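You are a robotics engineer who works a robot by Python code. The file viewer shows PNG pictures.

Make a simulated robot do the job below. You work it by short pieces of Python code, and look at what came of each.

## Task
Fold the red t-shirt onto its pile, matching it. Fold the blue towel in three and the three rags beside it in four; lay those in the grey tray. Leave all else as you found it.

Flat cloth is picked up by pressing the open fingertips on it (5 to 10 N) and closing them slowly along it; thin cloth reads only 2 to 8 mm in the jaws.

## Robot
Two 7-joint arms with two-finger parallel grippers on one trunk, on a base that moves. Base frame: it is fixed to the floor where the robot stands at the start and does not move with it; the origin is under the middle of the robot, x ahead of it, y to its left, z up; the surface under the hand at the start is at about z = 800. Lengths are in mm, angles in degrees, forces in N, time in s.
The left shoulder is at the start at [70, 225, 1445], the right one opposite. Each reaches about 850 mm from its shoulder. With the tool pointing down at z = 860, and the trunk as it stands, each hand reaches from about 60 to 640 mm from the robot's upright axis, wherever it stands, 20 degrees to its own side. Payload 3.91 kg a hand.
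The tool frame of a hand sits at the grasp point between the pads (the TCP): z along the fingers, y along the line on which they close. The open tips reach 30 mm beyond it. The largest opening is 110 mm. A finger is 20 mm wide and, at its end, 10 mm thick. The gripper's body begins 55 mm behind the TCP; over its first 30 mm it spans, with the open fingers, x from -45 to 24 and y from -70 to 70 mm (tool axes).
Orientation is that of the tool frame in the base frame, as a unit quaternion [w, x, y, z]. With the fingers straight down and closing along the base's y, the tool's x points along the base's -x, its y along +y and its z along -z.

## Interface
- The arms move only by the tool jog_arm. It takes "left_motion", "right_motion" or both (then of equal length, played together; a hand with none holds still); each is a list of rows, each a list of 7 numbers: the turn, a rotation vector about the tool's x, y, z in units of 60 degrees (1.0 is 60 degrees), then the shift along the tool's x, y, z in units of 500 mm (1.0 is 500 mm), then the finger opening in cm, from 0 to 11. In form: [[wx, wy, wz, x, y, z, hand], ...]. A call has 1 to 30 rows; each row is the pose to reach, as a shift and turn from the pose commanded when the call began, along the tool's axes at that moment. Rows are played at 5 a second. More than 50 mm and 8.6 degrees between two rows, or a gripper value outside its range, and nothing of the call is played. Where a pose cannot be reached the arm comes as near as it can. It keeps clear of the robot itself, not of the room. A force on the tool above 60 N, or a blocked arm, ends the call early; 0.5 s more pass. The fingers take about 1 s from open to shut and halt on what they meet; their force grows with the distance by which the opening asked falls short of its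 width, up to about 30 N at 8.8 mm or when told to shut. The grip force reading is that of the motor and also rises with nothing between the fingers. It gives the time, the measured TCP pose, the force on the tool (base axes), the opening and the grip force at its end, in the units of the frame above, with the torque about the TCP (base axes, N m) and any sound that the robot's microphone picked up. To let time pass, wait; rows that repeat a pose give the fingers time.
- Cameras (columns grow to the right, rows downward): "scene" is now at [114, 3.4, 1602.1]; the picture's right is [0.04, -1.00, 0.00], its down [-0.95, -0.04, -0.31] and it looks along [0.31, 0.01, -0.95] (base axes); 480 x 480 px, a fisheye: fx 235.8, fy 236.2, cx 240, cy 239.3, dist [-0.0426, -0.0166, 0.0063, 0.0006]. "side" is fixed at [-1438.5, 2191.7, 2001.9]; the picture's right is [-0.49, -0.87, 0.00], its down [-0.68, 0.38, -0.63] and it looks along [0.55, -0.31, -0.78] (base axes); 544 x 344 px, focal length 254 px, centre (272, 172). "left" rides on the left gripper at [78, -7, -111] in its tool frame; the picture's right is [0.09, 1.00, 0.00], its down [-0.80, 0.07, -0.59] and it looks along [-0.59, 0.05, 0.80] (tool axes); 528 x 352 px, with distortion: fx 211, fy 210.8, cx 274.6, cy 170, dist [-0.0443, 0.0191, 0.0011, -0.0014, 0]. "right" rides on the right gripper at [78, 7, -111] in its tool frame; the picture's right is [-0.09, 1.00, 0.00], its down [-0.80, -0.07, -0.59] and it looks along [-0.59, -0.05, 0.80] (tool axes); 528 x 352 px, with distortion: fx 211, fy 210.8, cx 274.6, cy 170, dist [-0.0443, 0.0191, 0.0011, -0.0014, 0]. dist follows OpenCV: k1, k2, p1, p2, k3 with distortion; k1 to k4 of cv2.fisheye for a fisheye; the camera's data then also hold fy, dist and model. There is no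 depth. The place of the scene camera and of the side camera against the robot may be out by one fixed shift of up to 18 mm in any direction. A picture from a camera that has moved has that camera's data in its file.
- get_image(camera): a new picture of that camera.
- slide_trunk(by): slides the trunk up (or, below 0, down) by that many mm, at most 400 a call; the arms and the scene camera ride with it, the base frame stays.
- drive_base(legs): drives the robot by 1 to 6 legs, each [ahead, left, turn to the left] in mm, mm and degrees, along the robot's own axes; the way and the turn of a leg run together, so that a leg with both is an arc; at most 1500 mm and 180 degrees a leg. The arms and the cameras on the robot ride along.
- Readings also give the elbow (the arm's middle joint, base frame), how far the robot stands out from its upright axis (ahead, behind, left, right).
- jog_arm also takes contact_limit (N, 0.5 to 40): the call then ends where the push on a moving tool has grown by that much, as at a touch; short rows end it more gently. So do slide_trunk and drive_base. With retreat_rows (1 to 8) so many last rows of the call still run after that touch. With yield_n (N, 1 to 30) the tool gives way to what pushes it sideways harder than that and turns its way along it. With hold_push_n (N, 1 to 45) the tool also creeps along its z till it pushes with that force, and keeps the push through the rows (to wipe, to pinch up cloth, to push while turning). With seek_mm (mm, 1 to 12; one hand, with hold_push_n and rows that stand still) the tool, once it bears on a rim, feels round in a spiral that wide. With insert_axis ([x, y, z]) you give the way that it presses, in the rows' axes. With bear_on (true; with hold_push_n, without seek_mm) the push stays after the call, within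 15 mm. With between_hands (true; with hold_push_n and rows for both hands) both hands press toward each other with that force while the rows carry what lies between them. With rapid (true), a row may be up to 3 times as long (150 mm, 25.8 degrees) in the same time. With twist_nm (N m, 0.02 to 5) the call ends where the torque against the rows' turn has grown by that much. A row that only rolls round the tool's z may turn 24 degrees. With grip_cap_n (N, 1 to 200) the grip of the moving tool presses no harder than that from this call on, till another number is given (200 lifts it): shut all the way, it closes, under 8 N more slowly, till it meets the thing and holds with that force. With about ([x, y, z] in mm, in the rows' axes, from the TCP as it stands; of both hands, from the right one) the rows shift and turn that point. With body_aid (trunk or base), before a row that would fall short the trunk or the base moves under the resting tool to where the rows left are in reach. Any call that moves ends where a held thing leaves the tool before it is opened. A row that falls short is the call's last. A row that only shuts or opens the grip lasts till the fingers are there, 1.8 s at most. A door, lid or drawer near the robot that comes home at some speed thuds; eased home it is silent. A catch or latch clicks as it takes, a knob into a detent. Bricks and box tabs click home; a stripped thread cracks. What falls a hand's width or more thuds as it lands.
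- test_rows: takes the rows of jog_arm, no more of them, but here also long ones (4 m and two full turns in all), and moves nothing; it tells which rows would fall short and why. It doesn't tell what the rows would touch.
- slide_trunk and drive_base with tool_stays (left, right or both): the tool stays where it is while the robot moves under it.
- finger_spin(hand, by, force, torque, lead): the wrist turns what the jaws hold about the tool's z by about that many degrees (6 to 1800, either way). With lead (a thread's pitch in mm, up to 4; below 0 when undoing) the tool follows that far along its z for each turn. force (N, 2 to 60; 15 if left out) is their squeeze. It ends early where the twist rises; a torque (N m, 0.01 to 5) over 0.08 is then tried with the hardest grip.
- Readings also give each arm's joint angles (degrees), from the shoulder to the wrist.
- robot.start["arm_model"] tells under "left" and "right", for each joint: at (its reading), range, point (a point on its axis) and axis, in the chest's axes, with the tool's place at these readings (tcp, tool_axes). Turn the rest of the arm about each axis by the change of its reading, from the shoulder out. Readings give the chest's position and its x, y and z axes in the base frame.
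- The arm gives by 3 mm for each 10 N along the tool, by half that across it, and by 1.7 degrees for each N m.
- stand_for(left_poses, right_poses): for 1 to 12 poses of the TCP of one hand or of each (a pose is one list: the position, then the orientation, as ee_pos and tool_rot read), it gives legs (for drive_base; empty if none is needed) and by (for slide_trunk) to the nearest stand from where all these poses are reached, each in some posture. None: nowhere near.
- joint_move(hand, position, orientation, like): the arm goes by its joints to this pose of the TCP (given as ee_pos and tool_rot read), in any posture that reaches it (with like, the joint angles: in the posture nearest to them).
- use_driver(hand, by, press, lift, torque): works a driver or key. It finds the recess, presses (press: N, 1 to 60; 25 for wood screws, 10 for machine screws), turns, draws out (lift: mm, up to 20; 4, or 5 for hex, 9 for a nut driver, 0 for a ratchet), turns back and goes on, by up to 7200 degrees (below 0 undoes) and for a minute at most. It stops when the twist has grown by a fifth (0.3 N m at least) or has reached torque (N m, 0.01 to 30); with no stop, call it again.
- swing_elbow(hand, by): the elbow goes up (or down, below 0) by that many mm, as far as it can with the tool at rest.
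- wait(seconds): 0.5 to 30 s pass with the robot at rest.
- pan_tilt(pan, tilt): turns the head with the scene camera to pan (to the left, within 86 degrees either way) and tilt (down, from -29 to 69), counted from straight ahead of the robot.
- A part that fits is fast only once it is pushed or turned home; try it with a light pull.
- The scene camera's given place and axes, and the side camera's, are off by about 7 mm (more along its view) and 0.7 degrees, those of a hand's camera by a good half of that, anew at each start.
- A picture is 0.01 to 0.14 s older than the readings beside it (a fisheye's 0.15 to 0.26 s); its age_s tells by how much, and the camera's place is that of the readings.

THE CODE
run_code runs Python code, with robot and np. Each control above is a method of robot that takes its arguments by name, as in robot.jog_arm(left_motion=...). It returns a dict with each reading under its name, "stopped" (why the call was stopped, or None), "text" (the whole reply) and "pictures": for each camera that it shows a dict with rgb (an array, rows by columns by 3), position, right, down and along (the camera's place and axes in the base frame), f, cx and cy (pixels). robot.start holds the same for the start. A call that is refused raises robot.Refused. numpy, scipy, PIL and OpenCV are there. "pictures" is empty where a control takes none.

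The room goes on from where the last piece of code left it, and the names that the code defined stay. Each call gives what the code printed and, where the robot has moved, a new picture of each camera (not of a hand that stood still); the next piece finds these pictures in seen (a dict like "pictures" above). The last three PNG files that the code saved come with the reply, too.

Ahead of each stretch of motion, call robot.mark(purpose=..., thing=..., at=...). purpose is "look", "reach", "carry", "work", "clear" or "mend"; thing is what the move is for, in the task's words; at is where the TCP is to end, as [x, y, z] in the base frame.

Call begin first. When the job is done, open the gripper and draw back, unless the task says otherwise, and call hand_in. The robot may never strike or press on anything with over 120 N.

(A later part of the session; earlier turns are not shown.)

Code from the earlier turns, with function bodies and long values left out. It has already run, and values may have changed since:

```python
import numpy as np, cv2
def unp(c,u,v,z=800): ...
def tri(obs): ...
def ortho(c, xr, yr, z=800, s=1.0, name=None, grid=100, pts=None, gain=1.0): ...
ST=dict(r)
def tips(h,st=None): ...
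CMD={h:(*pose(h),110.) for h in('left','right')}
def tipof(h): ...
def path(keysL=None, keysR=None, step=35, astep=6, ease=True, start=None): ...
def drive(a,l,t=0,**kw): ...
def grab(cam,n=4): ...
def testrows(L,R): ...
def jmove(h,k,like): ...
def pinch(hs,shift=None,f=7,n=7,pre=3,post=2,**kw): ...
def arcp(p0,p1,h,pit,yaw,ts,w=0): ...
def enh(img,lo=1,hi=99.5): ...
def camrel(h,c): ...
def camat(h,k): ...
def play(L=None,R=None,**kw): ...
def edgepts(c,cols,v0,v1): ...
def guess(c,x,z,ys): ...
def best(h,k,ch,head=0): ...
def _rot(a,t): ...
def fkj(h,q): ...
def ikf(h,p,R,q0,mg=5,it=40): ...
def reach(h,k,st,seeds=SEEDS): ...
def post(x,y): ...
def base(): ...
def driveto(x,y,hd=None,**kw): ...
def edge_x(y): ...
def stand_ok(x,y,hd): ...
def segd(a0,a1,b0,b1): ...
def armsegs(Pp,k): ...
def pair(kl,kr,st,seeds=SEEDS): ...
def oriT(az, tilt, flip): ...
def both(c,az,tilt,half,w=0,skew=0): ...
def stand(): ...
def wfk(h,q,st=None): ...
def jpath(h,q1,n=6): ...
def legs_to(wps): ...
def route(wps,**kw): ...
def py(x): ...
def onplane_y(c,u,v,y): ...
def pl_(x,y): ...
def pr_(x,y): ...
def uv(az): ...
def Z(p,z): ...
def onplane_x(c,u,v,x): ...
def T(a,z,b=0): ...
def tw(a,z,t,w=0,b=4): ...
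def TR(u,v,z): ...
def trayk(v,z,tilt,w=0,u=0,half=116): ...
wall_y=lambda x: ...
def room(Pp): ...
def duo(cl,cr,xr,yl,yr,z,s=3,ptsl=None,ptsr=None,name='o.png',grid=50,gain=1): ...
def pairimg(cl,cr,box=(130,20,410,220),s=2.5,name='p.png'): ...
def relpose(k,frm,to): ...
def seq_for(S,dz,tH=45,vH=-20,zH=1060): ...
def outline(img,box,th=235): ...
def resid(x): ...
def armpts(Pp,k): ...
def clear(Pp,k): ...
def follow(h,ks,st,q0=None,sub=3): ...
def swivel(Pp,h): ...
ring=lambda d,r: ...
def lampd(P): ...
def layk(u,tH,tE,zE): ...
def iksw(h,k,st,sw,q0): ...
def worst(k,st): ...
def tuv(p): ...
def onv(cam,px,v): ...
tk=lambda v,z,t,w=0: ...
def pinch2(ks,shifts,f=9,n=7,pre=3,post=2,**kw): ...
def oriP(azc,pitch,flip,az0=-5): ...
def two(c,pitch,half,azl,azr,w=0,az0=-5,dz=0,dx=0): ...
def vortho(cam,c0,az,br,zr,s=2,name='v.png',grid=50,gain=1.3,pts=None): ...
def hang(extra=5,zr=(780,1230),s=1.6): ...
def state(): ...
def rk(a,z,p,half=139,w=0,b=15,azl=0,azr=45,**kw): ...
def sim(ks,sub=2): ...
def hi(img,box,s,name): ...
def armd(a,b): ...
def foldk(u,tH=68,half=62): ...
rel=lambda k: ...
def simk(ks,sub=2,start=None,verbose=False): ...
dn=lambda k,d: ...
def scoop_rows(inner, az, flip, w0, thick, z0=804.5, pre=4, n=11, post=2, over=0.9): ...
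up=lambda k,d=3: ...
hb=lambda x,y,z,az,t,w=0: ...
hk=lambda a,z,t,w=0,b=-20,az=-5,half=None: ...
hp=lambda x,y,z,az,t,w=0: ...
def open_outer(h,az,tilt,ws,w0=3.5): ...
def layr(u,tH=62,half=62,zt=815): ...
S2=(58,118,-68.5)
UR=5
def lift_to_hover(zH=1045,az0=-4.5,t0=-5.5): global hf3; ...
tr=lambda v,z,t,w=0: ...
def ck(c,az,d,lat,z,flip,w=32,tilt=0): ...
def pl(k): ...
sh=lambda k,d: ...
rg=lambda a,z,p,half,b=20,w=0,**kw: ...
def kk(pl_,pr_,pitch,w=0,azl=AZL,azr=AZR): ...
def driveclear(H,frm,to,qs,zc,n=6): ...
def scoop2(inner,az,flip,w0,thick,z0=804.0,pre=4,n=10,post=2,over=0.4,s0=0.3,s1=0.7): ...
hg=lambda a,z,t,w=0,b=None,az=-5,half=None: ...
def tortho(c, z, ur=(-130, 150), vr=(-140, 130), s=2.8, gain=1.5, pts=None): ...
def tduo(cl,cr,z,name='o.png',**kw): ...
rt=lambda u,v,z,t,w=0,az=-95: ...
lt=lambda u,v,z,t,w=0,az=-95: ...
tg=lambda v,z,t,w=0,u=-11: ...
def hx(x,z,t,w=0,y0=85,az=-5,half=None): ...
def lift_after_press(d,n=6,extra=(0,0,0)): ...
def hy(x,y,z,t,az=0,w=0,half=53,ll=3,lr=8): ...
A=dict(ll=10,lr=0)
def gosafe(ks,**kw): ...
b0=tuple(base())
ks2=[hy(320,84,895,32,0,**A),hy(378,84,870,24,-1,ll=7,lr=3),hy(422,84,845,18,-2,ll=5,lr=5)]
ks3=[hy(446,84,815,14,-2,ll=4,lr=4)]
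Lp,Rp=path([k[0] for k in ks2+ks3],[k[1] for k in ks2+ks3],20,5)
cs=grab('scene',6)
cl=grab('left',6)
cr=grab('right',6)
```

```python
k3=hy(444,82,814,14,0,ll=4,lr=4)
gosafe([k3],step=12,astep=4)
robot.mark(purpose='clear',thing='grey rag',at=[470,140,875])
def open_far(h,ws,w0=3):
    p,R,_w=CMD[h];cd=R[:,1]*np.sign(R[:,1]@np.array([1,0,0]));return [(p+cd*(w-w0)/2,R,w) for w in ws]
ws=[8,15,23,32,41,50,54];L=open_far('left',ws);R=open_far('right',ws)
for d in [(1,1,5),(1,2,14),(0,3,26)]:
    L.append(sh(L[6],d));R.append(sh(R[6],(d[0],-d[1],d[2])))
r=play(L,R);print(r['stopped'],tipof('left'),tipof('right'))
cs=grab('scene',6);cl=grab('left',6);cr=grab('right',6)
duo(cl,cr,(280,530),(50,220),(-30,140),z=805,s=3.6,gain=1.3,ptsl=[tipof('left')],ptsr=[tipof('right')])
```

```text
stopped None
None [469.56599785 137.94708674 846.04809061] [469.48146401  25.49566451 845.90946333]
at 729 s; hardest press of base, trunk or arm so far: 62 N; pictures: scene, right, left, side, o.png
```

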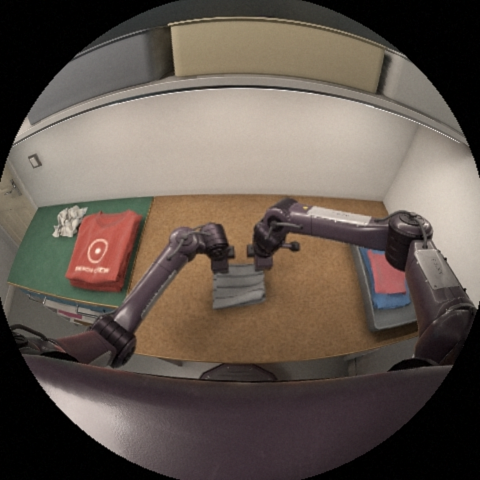

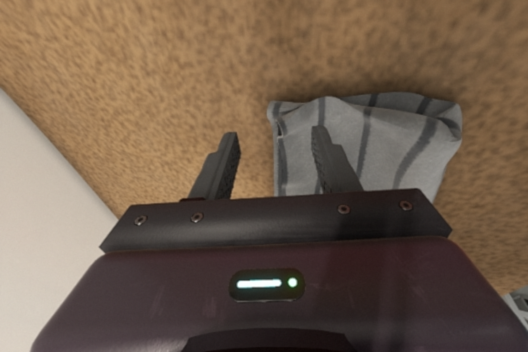

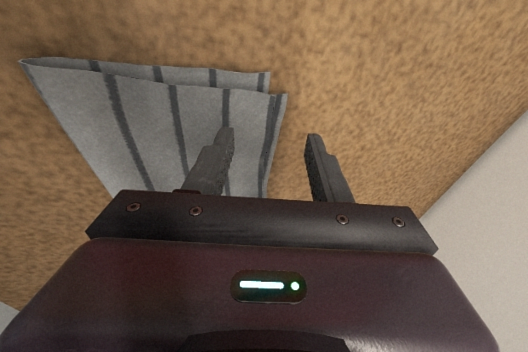

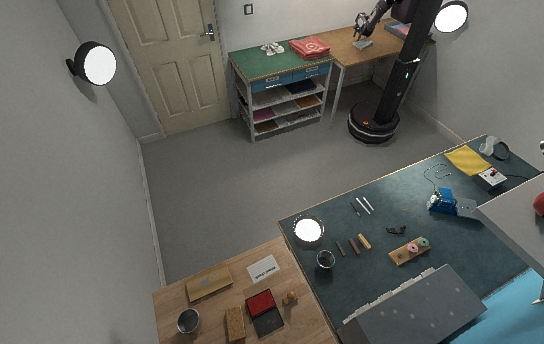

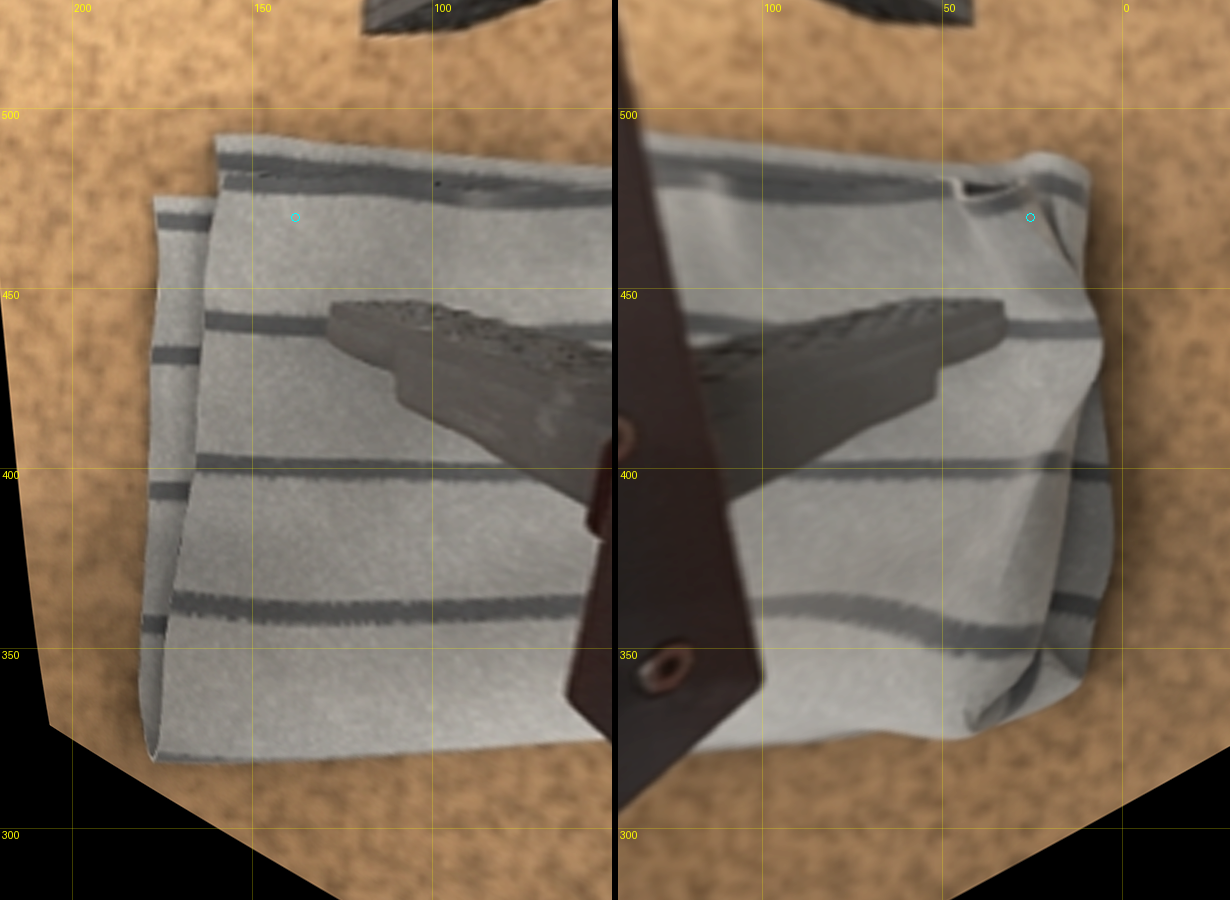

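```python
L=scoop2((346,145),3,-1,38,2.8,z0=807,n=8,over=0.3);R=scoop2((356,30),3,1,40,2.8,z0=807,n=8,over=0.3)
ks=[hy(410,86,866,12,1,44,half=57,ll=2,lr=2),(up(L[0],42),up(R[0],42)),(up(L[0],3),up(R[0],3))]
Lp,Rp=path([k[0] for k in ks],[k[1] for k in ks],25,5);print(testrows(Lp+L[4:],Rp+R[4:])[:600]);simk(ks+[(L[-1],R[-1])],verbose=True)
```

```text
every row is in reach
every row is in reach
left err 0.3 clear [505. 710. 308.] q4 76 end [  6.   8. -31.  86. -47. -81.  -5.] [  82.  379. 1068.]
     [ 20.   8. -31.  77. -42. -72. -13.] [ 152.  373. 1088.] [569. 723. 312.]
     [ 10.   6. -26.  90. -49. -83.  -9.] [ 103.  369. 1072.] [536. 719. 308.]
     [ -1.   0. -22.  95. -52. -92.  -8.] [  44.  345. 1063.] [505. 710. 342.]
     [  3.   6. -29.  89. -49. -83.  -5.] [  66.  372. 1065.] [513. 710. 377.]
     [  6.   8. -31.  86. -47. -81.  -5.] [  82.  379. 1068.] [519. 713. 375.]
right err 0.2 clear [180. 340. 221.] q4 73 end [  62.   22. -104.   83.  -58.  -26.   49.] [ 233. -212. 1226.]
     [  67.   21. -101.   74.  -52.  -22.   43.] [ 246. -210. 1249.] [205. 360. 221.]
     [  68.   25. -101.   87.  -59.  -27.   51.] [ 239. -230. 1255.] [191. 340. 222.]
     [  65.   25. -102.   92.  -66.  -26.   56.] [ 234. -228. 1243.] [183. 341. 233.]
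     [  62.   23. -104.   86.  -60.  -26.   51.] [ 230. -218. 1226.] [180. 351. 247.]
     [  62.   22. -104.   83.  -58.  -26.   49.] [ 233. -212. 1226.] [185. 357. 245.]
arms 115
at 729 s; hardest press of base, trunk or arm so far: 62 N; pictures: scene, side
```

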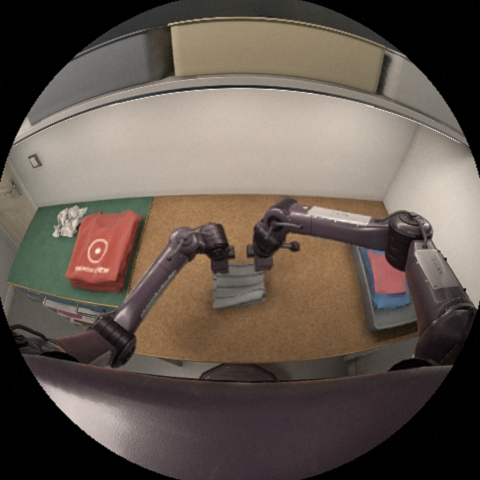

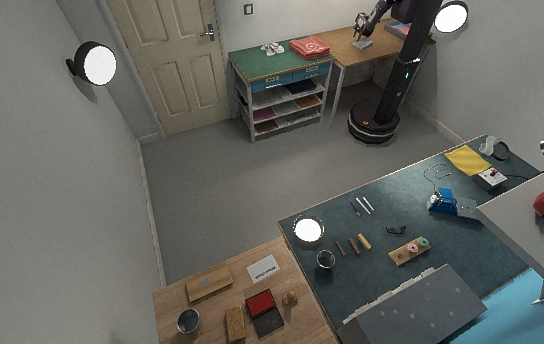

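```python
robot.mark(purpose='reach',thing='grey rag',at=[327,145,838])
gosafe(ks[:2],step=25,astep=5);print(tipof('left'),tipof('right'))
cl=grab('left',6);cr=grab('right',6)
duo(cl,cr,(280,420),(80,200),(-20,100),z=808,s=5.5,gain=1.3,grid=20,ptsl=tips('left'),ptsr=tips('right'))
```

```text
stopped None
[326.98064532 144.54662695 848.75292789] [336.85476679  29.20090024 847.54567233]
at 731 s; hardest press of base, trunk or arm so far: 62 N; pictures: scene, right, left, side, o.png
```

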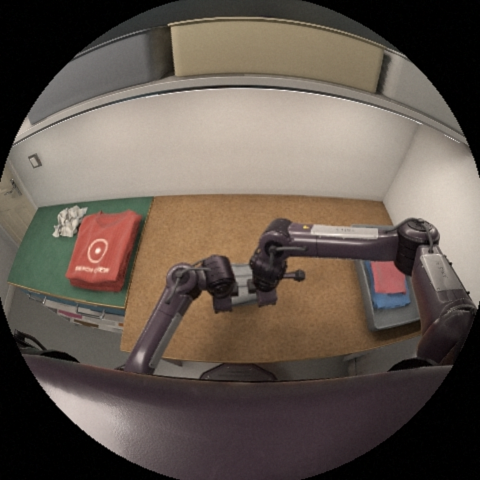

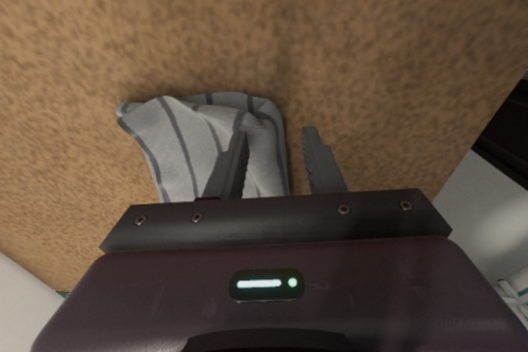

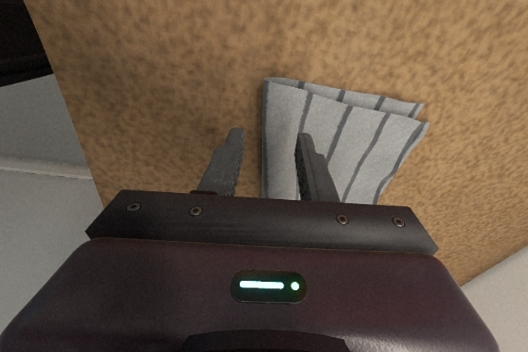

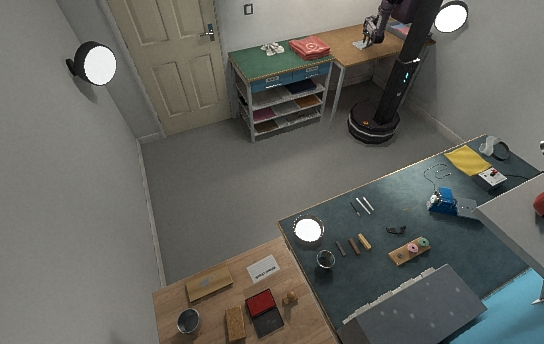

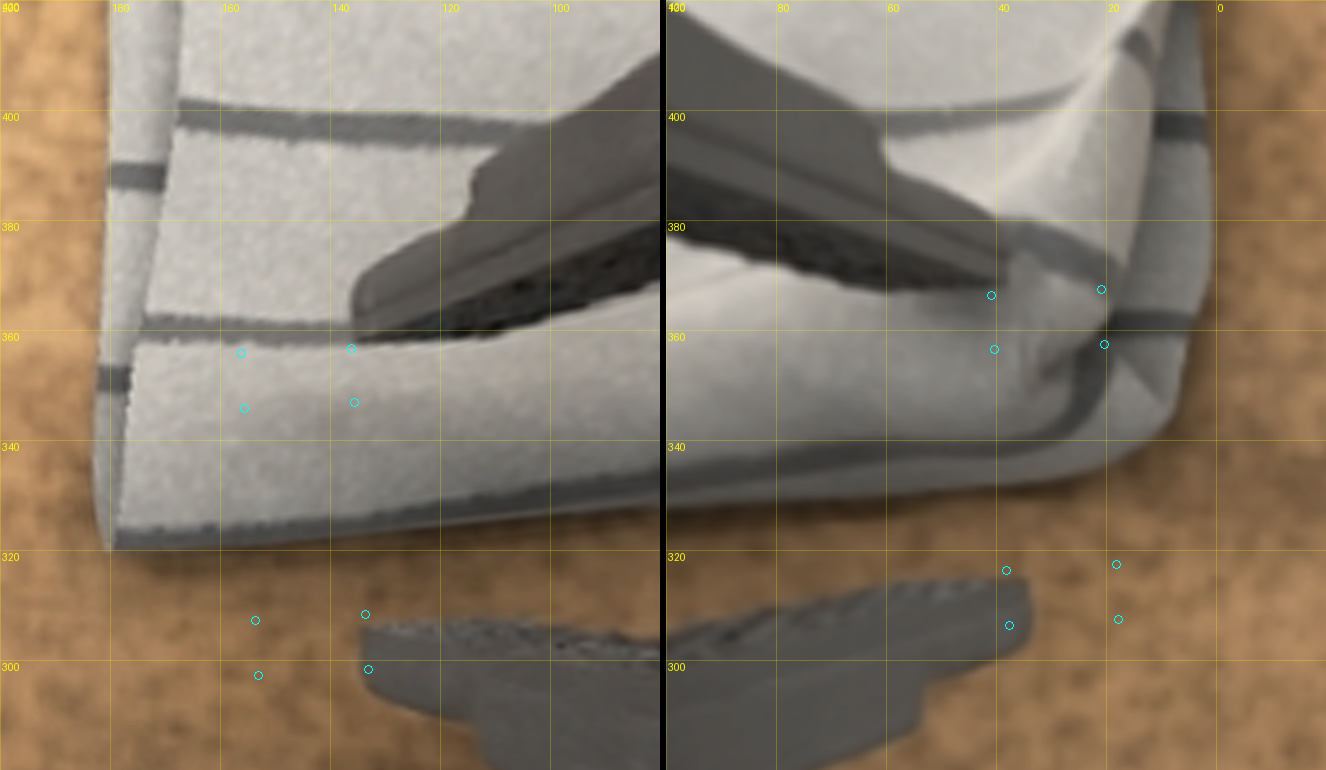

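```python
L=scoop2((349,145),4,-1,38,2.8,z0=806.5,n=8,over=0.3);R=scoop2((361,31),4,1,42,3.0,z0=806.5,n=8,over=0.3)
gosafe([(up(L[0],3),up(R[0],3))],step=15)
robot.mark(purpose='carry',thing='grey rag',at=[440,-440,870])
r=play(L,R,hold_push_n=10,grip_cap_n=25);print(r['stopped'],tipof('left'),tipof('right'),ST['left_width'],ST['right_width'],ST['left_ft_force'],ST['right_ft_force'])
cl=grab('left',6);cr=grab('right',6)
duo(cl,cr,(290,520),(60,200),(-20,120),z=805,s=4,gain=1.3,grid=20,ptsl=[tipof('left')],ptsr=[tipof('right')])
```

```text
stopped None
None [350.01371918 143.70743945 804.0229909 ] [359.67275957  33.39163731 803.81308767] 3.8 2.7 [-1.9, -1.7, 9.8] [-3.8, 4.3, 9.4]
at 736 s; hardest press of base, trunk or arm so far: 62 N; pictures: scene, right, left, side, o.png
```

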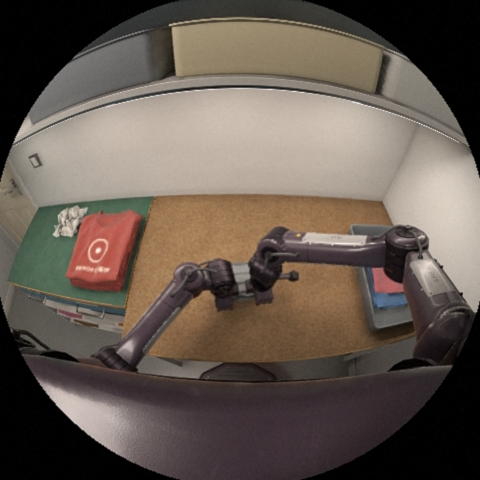

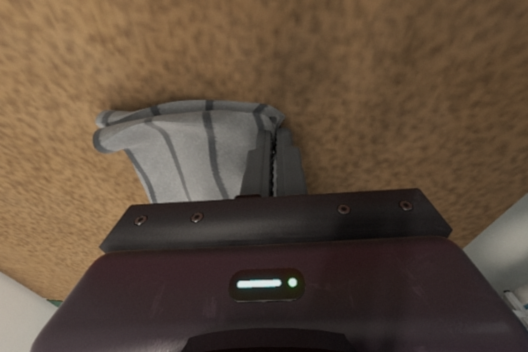

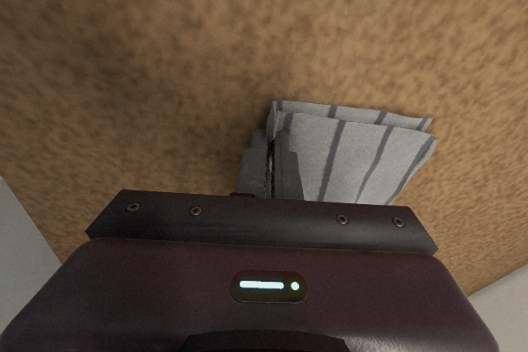

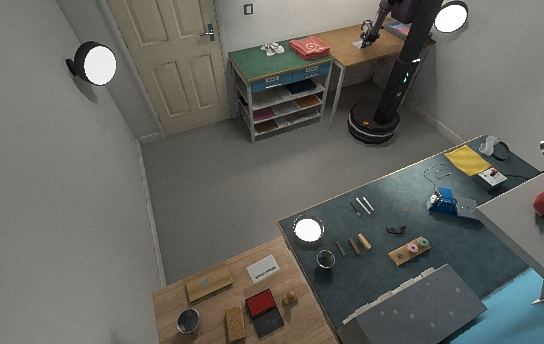

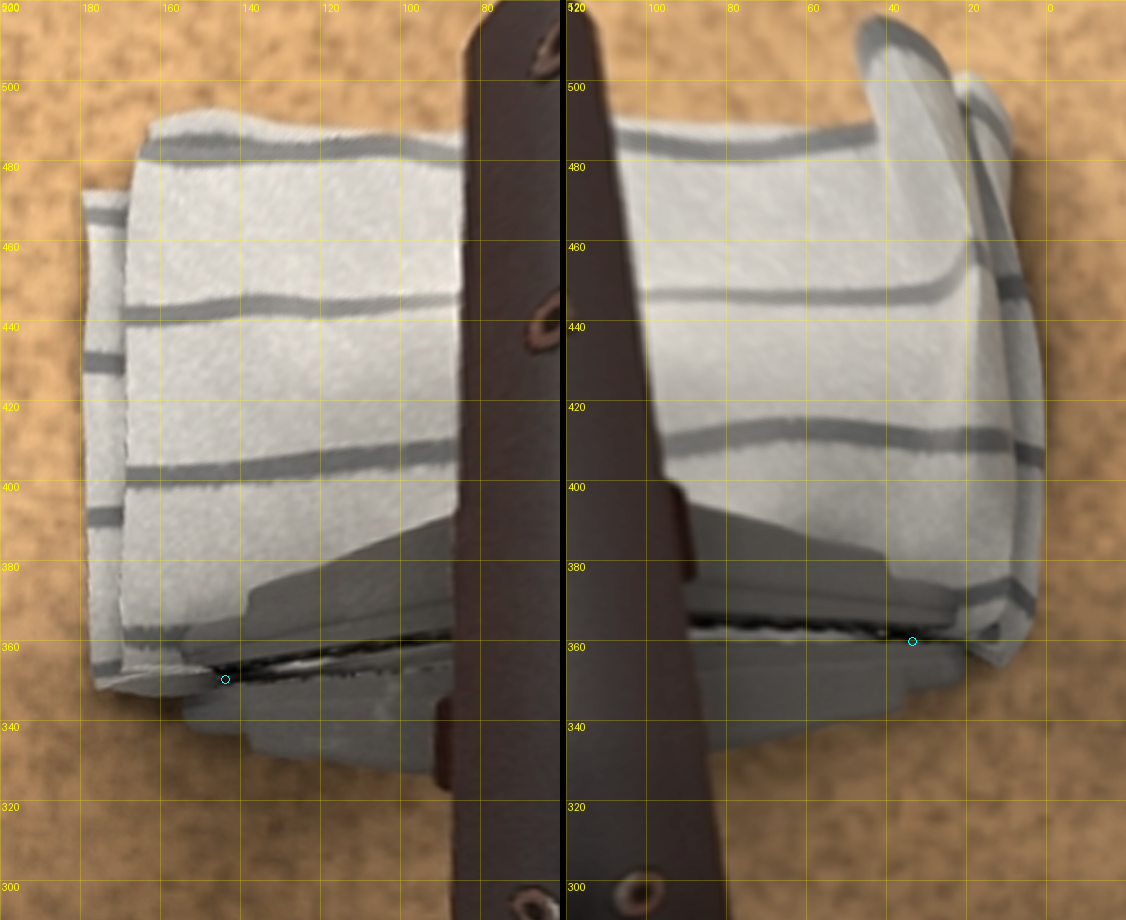

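```python
hf3=56.5;b0=tuple(base())
H=[relpose(k,S2,b0) for k in trayk(10,1040,60,u=UR,half=hf3)];cM=(H[0][0]+H[0][1][:,2]*30+H[1][0]+H[1][1][:,2]*30)/2;azE=-95-S2[2]+b0[2];print(cM,azE)
ks=[both((358,88,830),5,9,hf3),both((382,90,878),4,20,hf3),both((428,94,928),2,35,hf3),both((490,105,985),-6,50,hf3),both((560,128,1025),-20,58,hf3),tuple(H)]
Lp,Rp=path([k[0] for k in ks],[k[1] for k in ks],25,5);print(len(Lp),testrows(Lp[:30],Rp[:30])[:400]);simk(ks,verbose=True)
```

```text
[ 616.20332915  147.16953874 1040.        ] -31.565784137590132
19 every row is in reach
every row is in reach
left err 0.5 clear [503. 711. 198.] q4 85 end [ 67.  46. -91.  87.  -9. -18.  -7.] [ 249.  537. 1277.]
     [  7.   7. -31.  85. -44. -80.  -6.] [  82.  376. 1068.] [520. 712. 374.]
     [  6.   9. -33.  91. -43. -83.  -4.] [  77.  386. 1068.] [511. 711. 358.]
     [ 11.  18. -42. 101. -38. -83.   1.] [ 102.  425. 1081.] [503. 712. 333.]
     [ 27.  30. -62. 106. -28. -79.   8.] [ 171.  475. 1129.] [506. 719. 314.]
     [ 52.  40. -87. 108. -12. -67.   8.] [ 234.  514. 1216.] [549. 745. 282.]
     [ 63.  47. -93. 102.  -5. -42.  -2.] [ 239.  541. 1263.] [641. 795. 239.]
     [ 67.  46. -91.  87.  -9. -18.  -7.] [ 249.  537. 1277.] [703. 833. 198.]
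right err 0.3 clear [174. 312. 175.] q4 60 end [ 65.  -4. -82.  60. -54. -86.  57.] [ 261.  -81. 1239.]
     [  62.   21. -104.   81.  -58.  -25.   46.] [ 230. -208. 1225.] [186. 361. 248.]
     [  64.   24. -104.   88.  -58.  -29.   49.] [ 229. -224. 1237.] [180. 345. 241.]
     [  68.   29. -103.   99.  -55.  -39.   52.] [ 225. -245. 1256.] [174. 323. 232.]
     [  71.   31. -105.  105.  -46.  -51.   50.] [ 225. -256. 1272.] [176. 312. 223.]
     [  73.   26. -103.  102.  -45.  -66.   55.] [ 240. -233. 1275.] [201. 337. 210.]
     [ 64.  11. -87.  84. -57. -82.  61.] [ 252. -159. 1235.] [236. 411. 200.]
     [ 65.  -4. -82.  60. -54. -86.  57.] [ 261.  -81. 1239.] [275. 464. 175.]
arms 111
at 736 s; hardest press of base, trunk or arm so far: 62 N; pictures: scene, side
```

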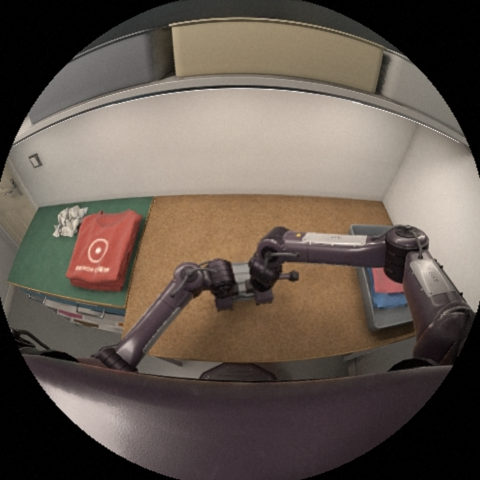

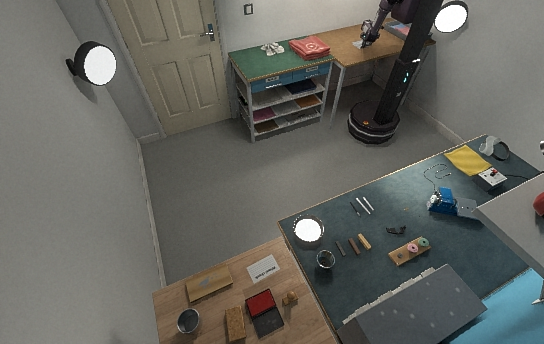

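```python
CMD['left']=sh(CMD['left'],(2,1,-5.5));CMD['right']=sh(CMD['right'],(3,-3,-5))
gosafe(ks,step=25,astep=5);print(tipof('left'),tipof('right'),ST['left_width'],ST['right_width'],ST['left_elbow'],ST['right_elbow'])
def routeclear(wps,n=4):
    b=tuple(base());qs=[ST['left_joint angles'],ST['right_joint angles']];b0=b;out=[]
    for w in wps:
        for t in np.linspace(0,1,n+1)[1:]:
            s=np.array(b)*(1-t)+np.array(w)*t;o=[]
            for h,q in zip(('left','right'),qs):
                f=follow(h,[relpose(CMD[h],b0,s)]*2,(s[0],s[1],ST['chest position'][2],s[2]),q0=q,sub=1);o.append(clear(f[-1][2],f[-1][3]))
            out.append(o)
        b=w
    print('route clear (lamp,wall,shelf) left',np.min(out,0)[0].round(),'right',np.min(out,0)[1].round())
routeclear([(45,125,-22),S2],n=6)
cl=grab('left',6);cr=grab('right',6);pairimg(cl,cr,box=(80,20,460,220),s=2)
```

```text
stopped None
[ 644.53992699  195.20284438 1039.21191122] [ 586.35655965  101.50371352 1041.30982272] 3.0 2.4 [246.0, 542.0, 1273.0] [260.0, -84.0, 1232.0]
route clear (lamp,wall,shelf) left [245. 191.  64.] right [ 66. 192. 156.]
at 740 s; hardest press of base, trunk or arm so far: 62 N; pictures: scene, right, left, side, p.png
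```

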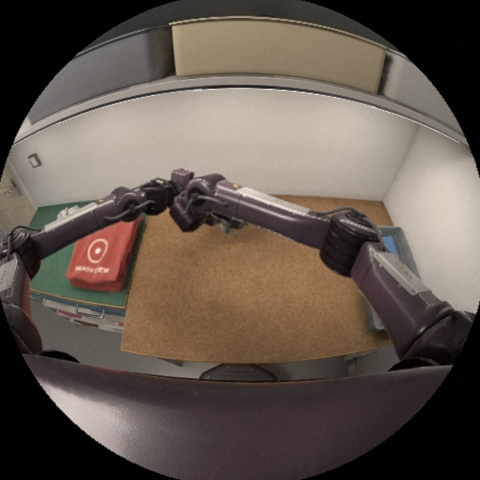

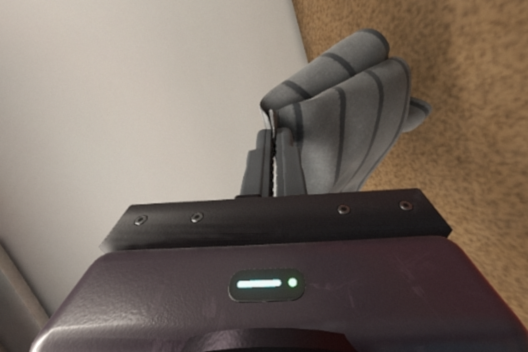

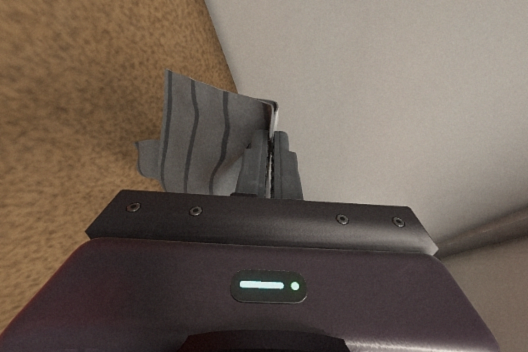

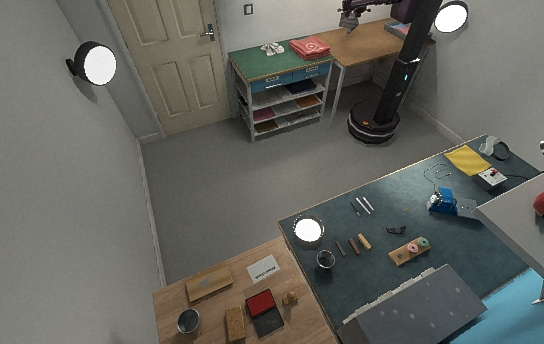

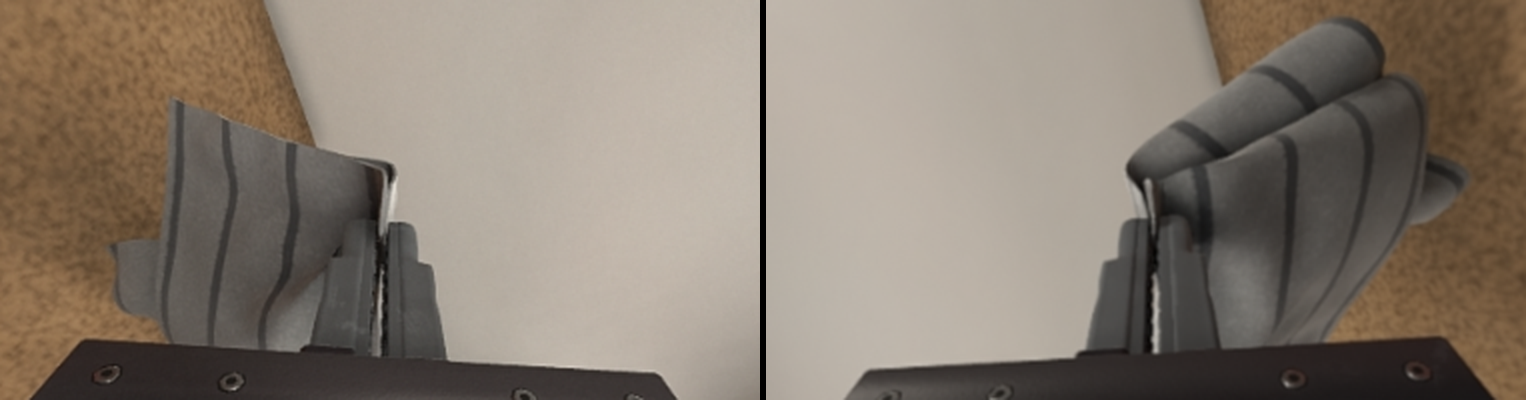

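```python
cl=grab('left',10);cr=grab('right',10);sd=grab('side',10);cs=grab('scene',6)
P=tri([(cl,135,142),(cr,431,108)]);c=(tipof('left')+tipof('right'))/2;f,n=uv(azE);print(P.round(),[(P-c)@f,(P-c)@n,(P-c)[2]])
for cam,u,v in [(cl,167,70),(cr,412,70),(cr,372,29)]:
    print([( round((unp(cam,u,v,z)-c)@f),round((unp(cam,u,v,z)-c)@n),z) for z in (900,915,930)])
hi(cl['rgb'],(110,50,310,200),5,'a.png');hi(cr['rgb'],(240,15,460,200),4.5,'b.png');hi(sd['rgb'],(325,0,385,50),14,'c.png')
```

```text
[608. 123. 817.] [np.float64(6.509537732561122), np.float64(-25.51234134879577), np.float64(-222.7857846599312)]
[(24, 81, 900), (13, 84, 915), (2, 88, 930)]
[(-8, -84, 900), (-17, -88, 915), (-25, -91, 930)]
[(43, -116, 900), (30, -117, 915), (18, -118, 930)]
at 740 s; hardest press of base, trunk or arm so far: 62 N; pictures: a.png, b.png, c.png
```

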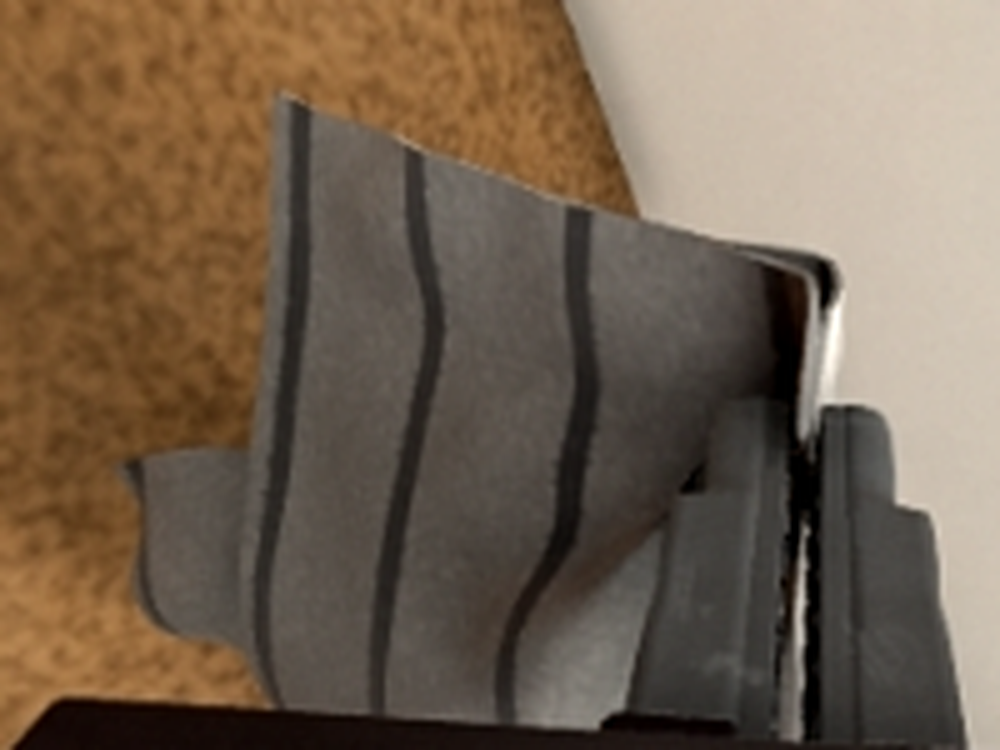

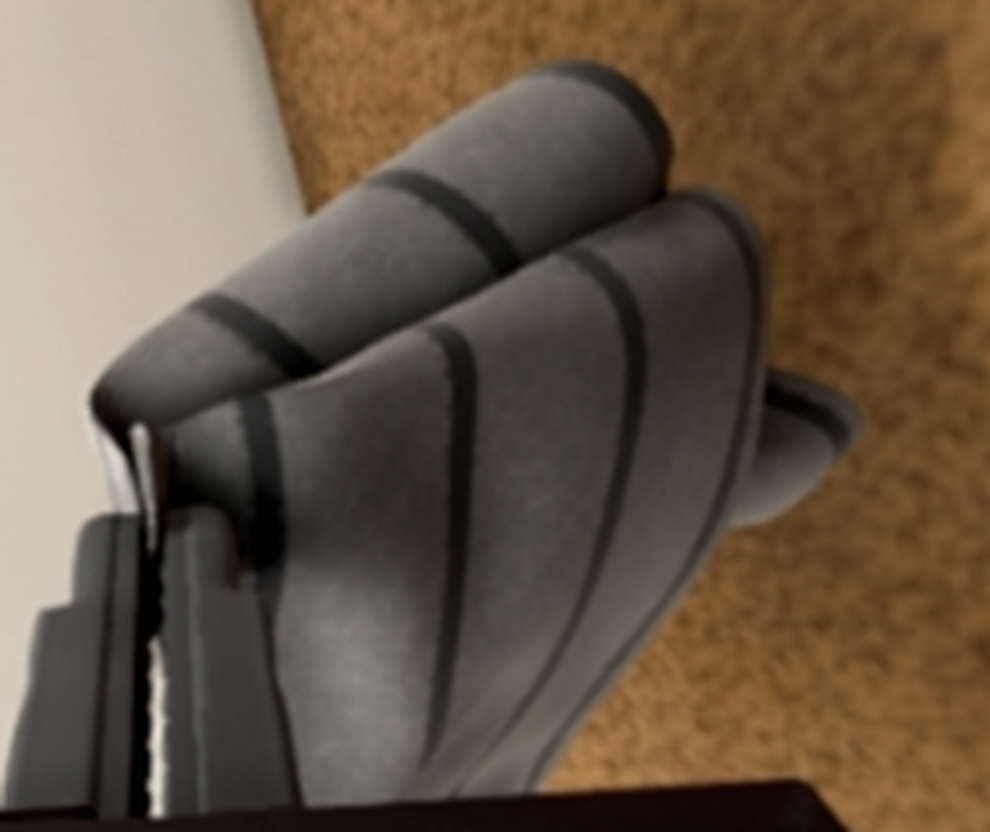

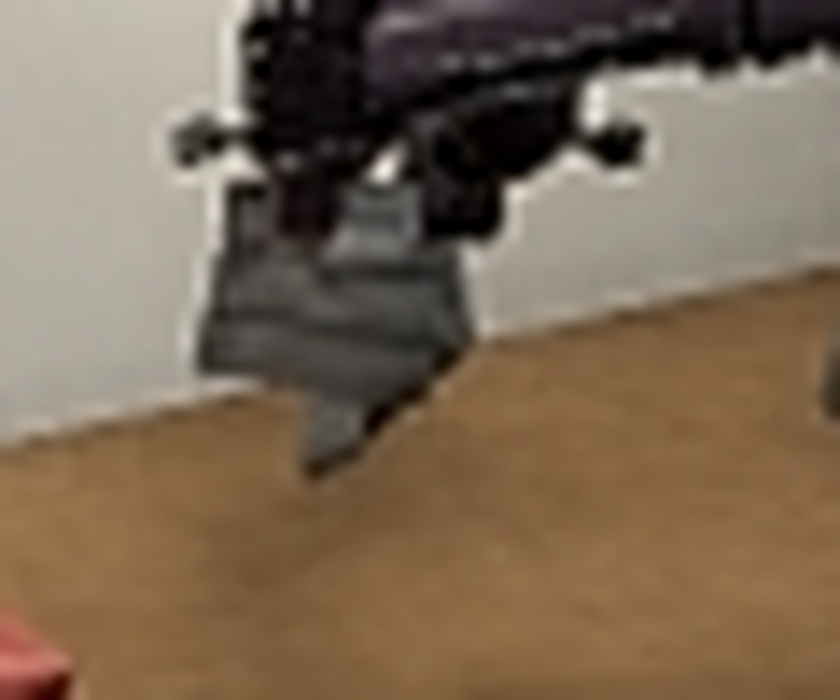

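```python
AZ=30;f,n=uv(AZ);E=np.array([440.,50,0])   # where the held fold ends
def ly(d,z,t,w=0): return both(E+f*d+[0,0,z],AZ,t,hf3,w)
ks=[both((630,150,1040),0,60,hf3),ly(235,1030,60),ly(215,985,60),ly(180,935,56),ly(130,890,50),ly(80,850,44),ly(40,826,36),ly(0,815,26)]
m=E+f*62+n*68
sc=[both(m+[0,0,880],AZ-55,16,57,44),both(m+[0,0,850],AZ-90,5,57,46),both(m+[0,0,805],AZ-90,1.5,57,46)]
print(m)
Lp,Rp=path([k[0] for k in ks],[k[1] for k in ks],30,6);print(len(Lp),testrows(Lp[:30],Rp[:30])[:400]);simk(ks+sc,verbose=True)
```

```text
[459.69357503 139.88972746   0.        ]
24 every row is in reach
every row is in reach
left err 0.5 clear [440. 638. 200.] q4 37 end [ 43.   3. -36.  37. -57. -59. -65.] [ 249.  339. 1154.]
     [ 65.  47. -89.  89.  -9. -19.  -8.] [ 250.  541. 1272.] [704. 833. 200.]
     [ 61.  39. -86.  94.  -6. -59.   4.] [ 263.  506. 1243.] [628. 792. 218.]
     [ 56.  23. -80.  82.  -3. -89.  13.] [ 278.  431. 1208.] [564. 719. 224.]
     [ 55.  20. -87.  78.  -1. -87.  17.] [ 277.  419. 1200.] [544. 708. 266.]
     [ 51.  18. -88.  75.   1. -86.  19.] [ 265.  405. 1179.] [520. 692. 291.]
     [ 45.  15. -86.  74.   1. -86.  19.] [ 247.  392. 1155.] [489. 671. 320.]
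     [ 39.  12. -84.  72.   1. -84.  20.] [ 227.  378. 1134.] [461. 652. 348.]
     [ 33.  10. -77.  73.  -2. -83.  18.] [ 203.  371. 1115.] [447. 642. 378.]
     [ 26.   8. -66.  75.  -6. -83.  14.] [ 171.  364. 1096.] [440. 638. 381.]
     [ 20.  12. -20.  82. -63. -70. -28.] [ 156.  397. 1092.] [620. 783. 276.]
     [ 40.   6. -30.  50. -69. -62. -56.] [ 240.  357. 1145.] [629. 759. 265.]
     [ 43.   3. -36.  37. -57. -59. -65.] [ 249.  339. 1154.] [635. 754. 290.]
right err 0.1 clear [241. 367. 133.] q4 53 end [  64.   -1. -105.   53.  -64.  -14.  110.] [ 261.  -93. 1227.]
     [ 64.  -3. -81.  62. -53. -88.  56.] [ 264.  -82. 1233.] [275. 466. 176.]
     [  88.   11. -117.   79.  -28.  -49.   49.] [ 285. -161. 1342.] [273. 413. 147.]
     [  92.   10. -136.   67.    4.  -14.   31.] [ 287. -158. 1361.] [278. 416. 133.]
     [  87.   10. -138.   66.    9.  -16.   29.] [ 285. -160. 1335.] [272. 414. 150.]
     [  84.   11. -141.   68.   10.  -17.   28.] [ 282. -166. 1319.] [265. 408. 159.]
     [  83.   14. -142.   72.    8.  -17.   26.] [ 276. -181. 1310.] [256. 391. 166.]
     [  80.   18. -142.   76.    5.  -18.   24.] [ 268. -198. 1299.] [243. 374. 177.]
     [  81.   19. -142.   78.   -2.  -16.   25.] [ 266. -204. 1302.] [241. 368. 177.]
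     [  83.   19. -142.   81.  -13.  -12.   28.] [ 268. -205. 1313.] [245. 367. 170.]
     [  77.    4. -112.   75.  -65.  -23.   92.] [ 283. -124. 1289.] [273. 450. 175.]
     [  68.    0. -103.   61.  -71.  -17.  117.] [ 271. -101. 1248.] [272. 466. 209.]
     [  64.   -1. -105.   53.  -64.  -14.  110.] [ 261.  -93. 1227.] [269. 466. 230.]
arms 100
at 740 s; hardest press of base, trunk or arm so far: 62 N; pictures: scene, side
```

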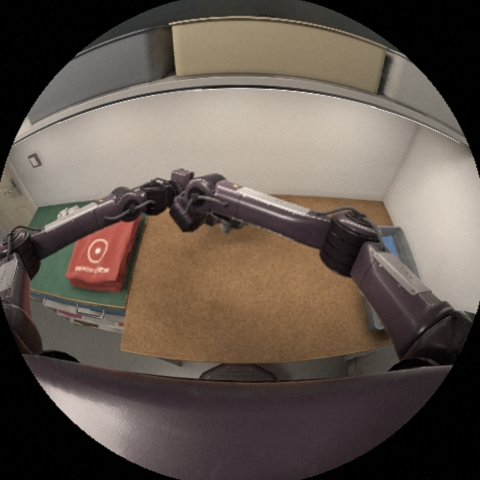

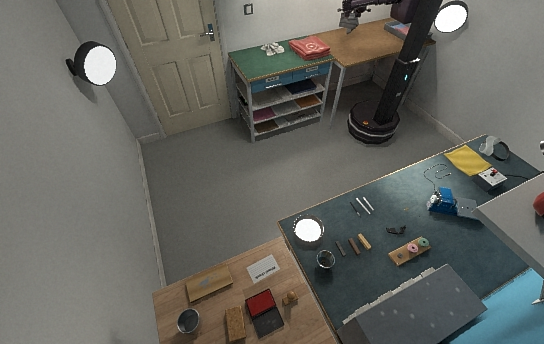

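```python
robot.mark(purpose='mend',thing='grey rag',at=[410,100,842])
gosafe(ks,step=28,astep=6);print(tipof('left'),tipof('right'),ST['left_width'],ST['right_width'])
ke=[ly(-3,817,26,12),ly(-8,821,26,22),ly(-14,829,25,30),ly(-20,843,23,36),ly(-18,865,20,40)]
r=play([k[0] for k in ke],[k[1] for k in ke]);print(r['stopped']);state()
cs=grab('scene',6);cl=grab('left',8);cr=grab('right',8)
duo(cl,cr,(370,680),(-40,240),(-40,240),z=803,s=2.7,gain=1.3,ptsl=[tipof('left')],ptsr=[tipof('right')])
ortho(cs,(370,680),(-40,240),z=803,s=2.7,name='a.png',grid=50,gain=1.3)
```

```text
stopped None
[410.65678751  98.17162484 814.8388237 ] [467.49084711  -1.21721015 815.2905832 ] 3.0 2.4
None
left clear [437. 639. 325.]
right clear [206. 313. 192.]
at 747 s; hardest press of base, trunk or arm so far: 62 N; pictures: scene, right, left, side, o.png, a.png
```

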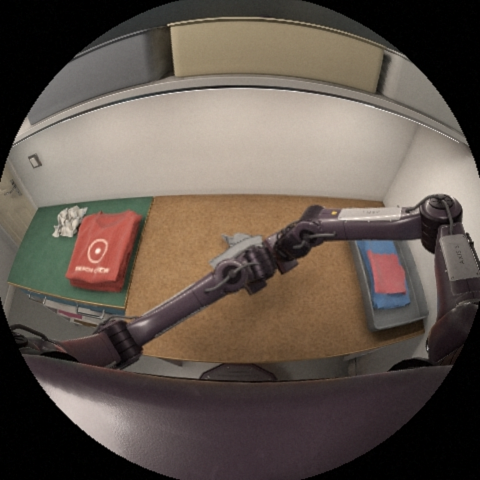

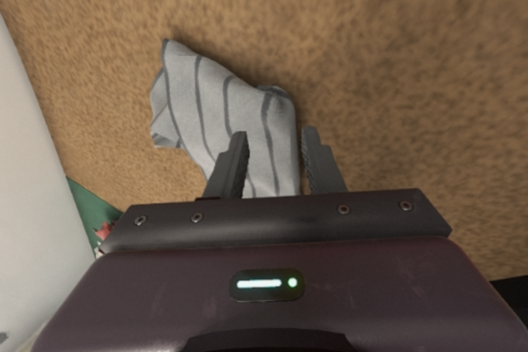

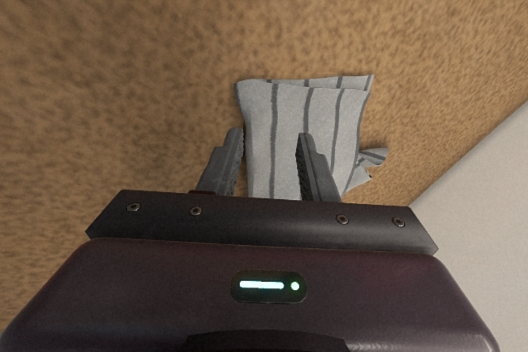

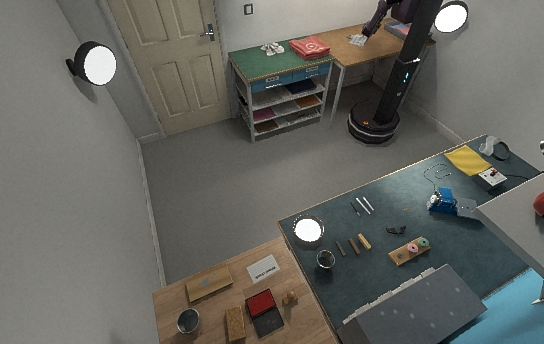

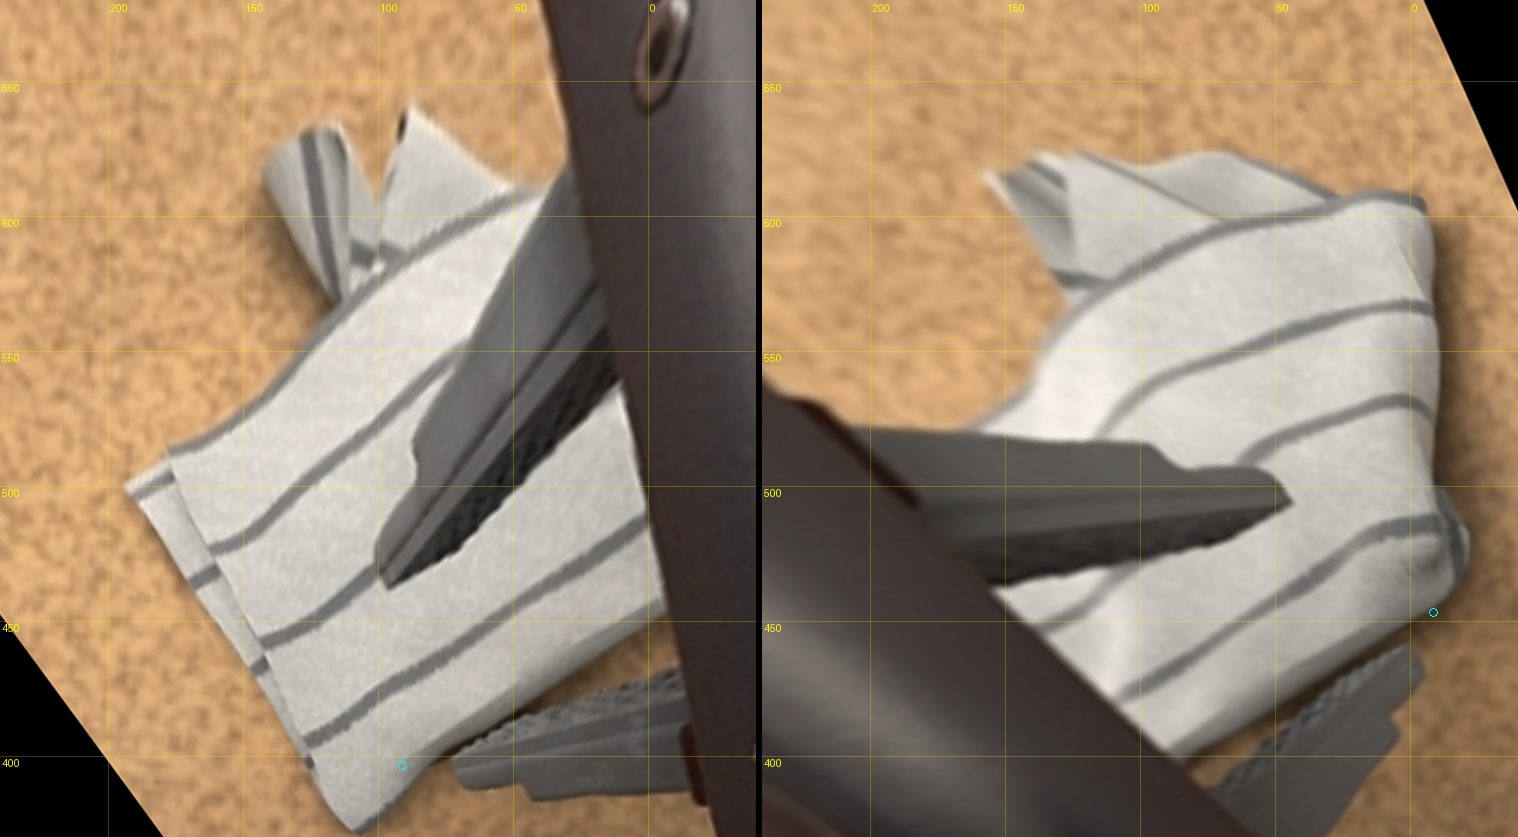

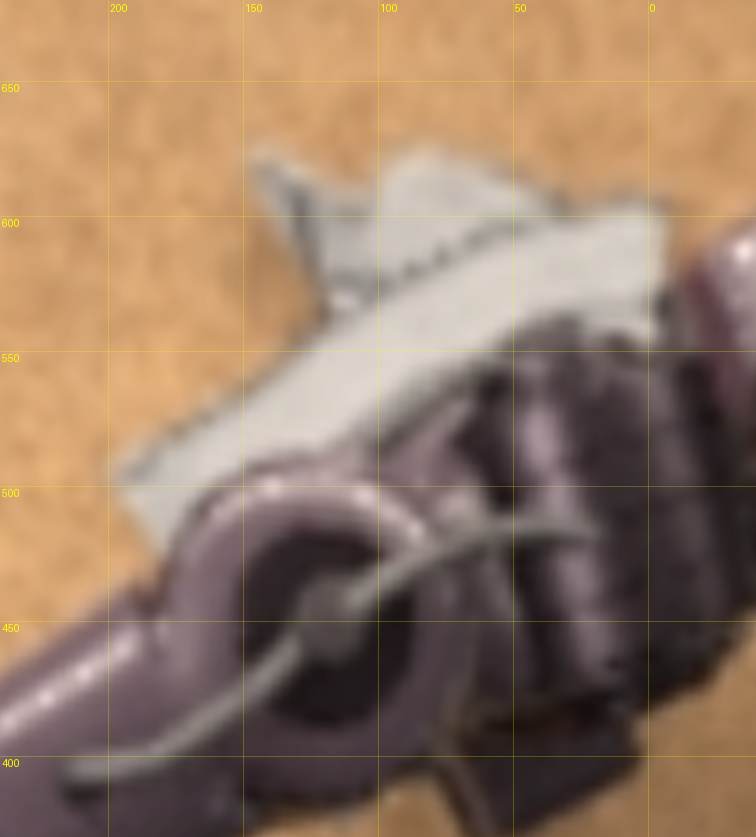

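```python
L=scoop2((509.5,147.5),-56,-1,48,1.5,over=0.7,s0=0.25,s1=0.6);R=scoop2((414,86),-56,1,44,1.5,over=0.7,s0=0.25,s1=0.6)
m=np.array([440,120,0.])
ks=[both(m+[-10,-30,885],0,18,59,42),both(m+[0,0,875],-30,10,59,46),(up(L[0],42),up(R[0],42))]
Lp,Rp=path([k[0] for k in ks],[k[1] for k in ks],30,7);print(len(Lp),testrows(Lp[:30],Rp[:30])[:400]);simk(ks+[(L[0],R[0]),(L[-1],R[-1])])
r=play(Lp,Rp);print(r['stopped'],tipof('left'),tipof('right'));state()
cl=grab('left',8);cr=grab('right',8)
duo(cl,cr,(360,560),(90,230),(40,180),z=802,s=4.5,gain=1.3,grid=20,ptsl=tips('left'),ptsr=tips('right'))
```

```text
15 every row is in reach
every row is in reach
left err 0.4 clear [438. 640. 275.] q4 43 end [ 36.   1. -27.  44. -47. -64. -74.] [ 222.  331. 1132.]
right err 0.1 clear [205. 314. 190.] q4 54 end [ 61.   2. -99.  54. -66. -23. 102.] [ 253. -110. 1215.]
arms 111
None [496.53148508 169.43700182 845.30540465] [402.14428769 105.03635492 844.4204213 ]
left clear [619. 752. 286.]
right clear [256. 448. 227.]
at 750 s; hardest press of base, trunk or arm so far: 62 N; pictures: scene, right, left, side, o.png
```

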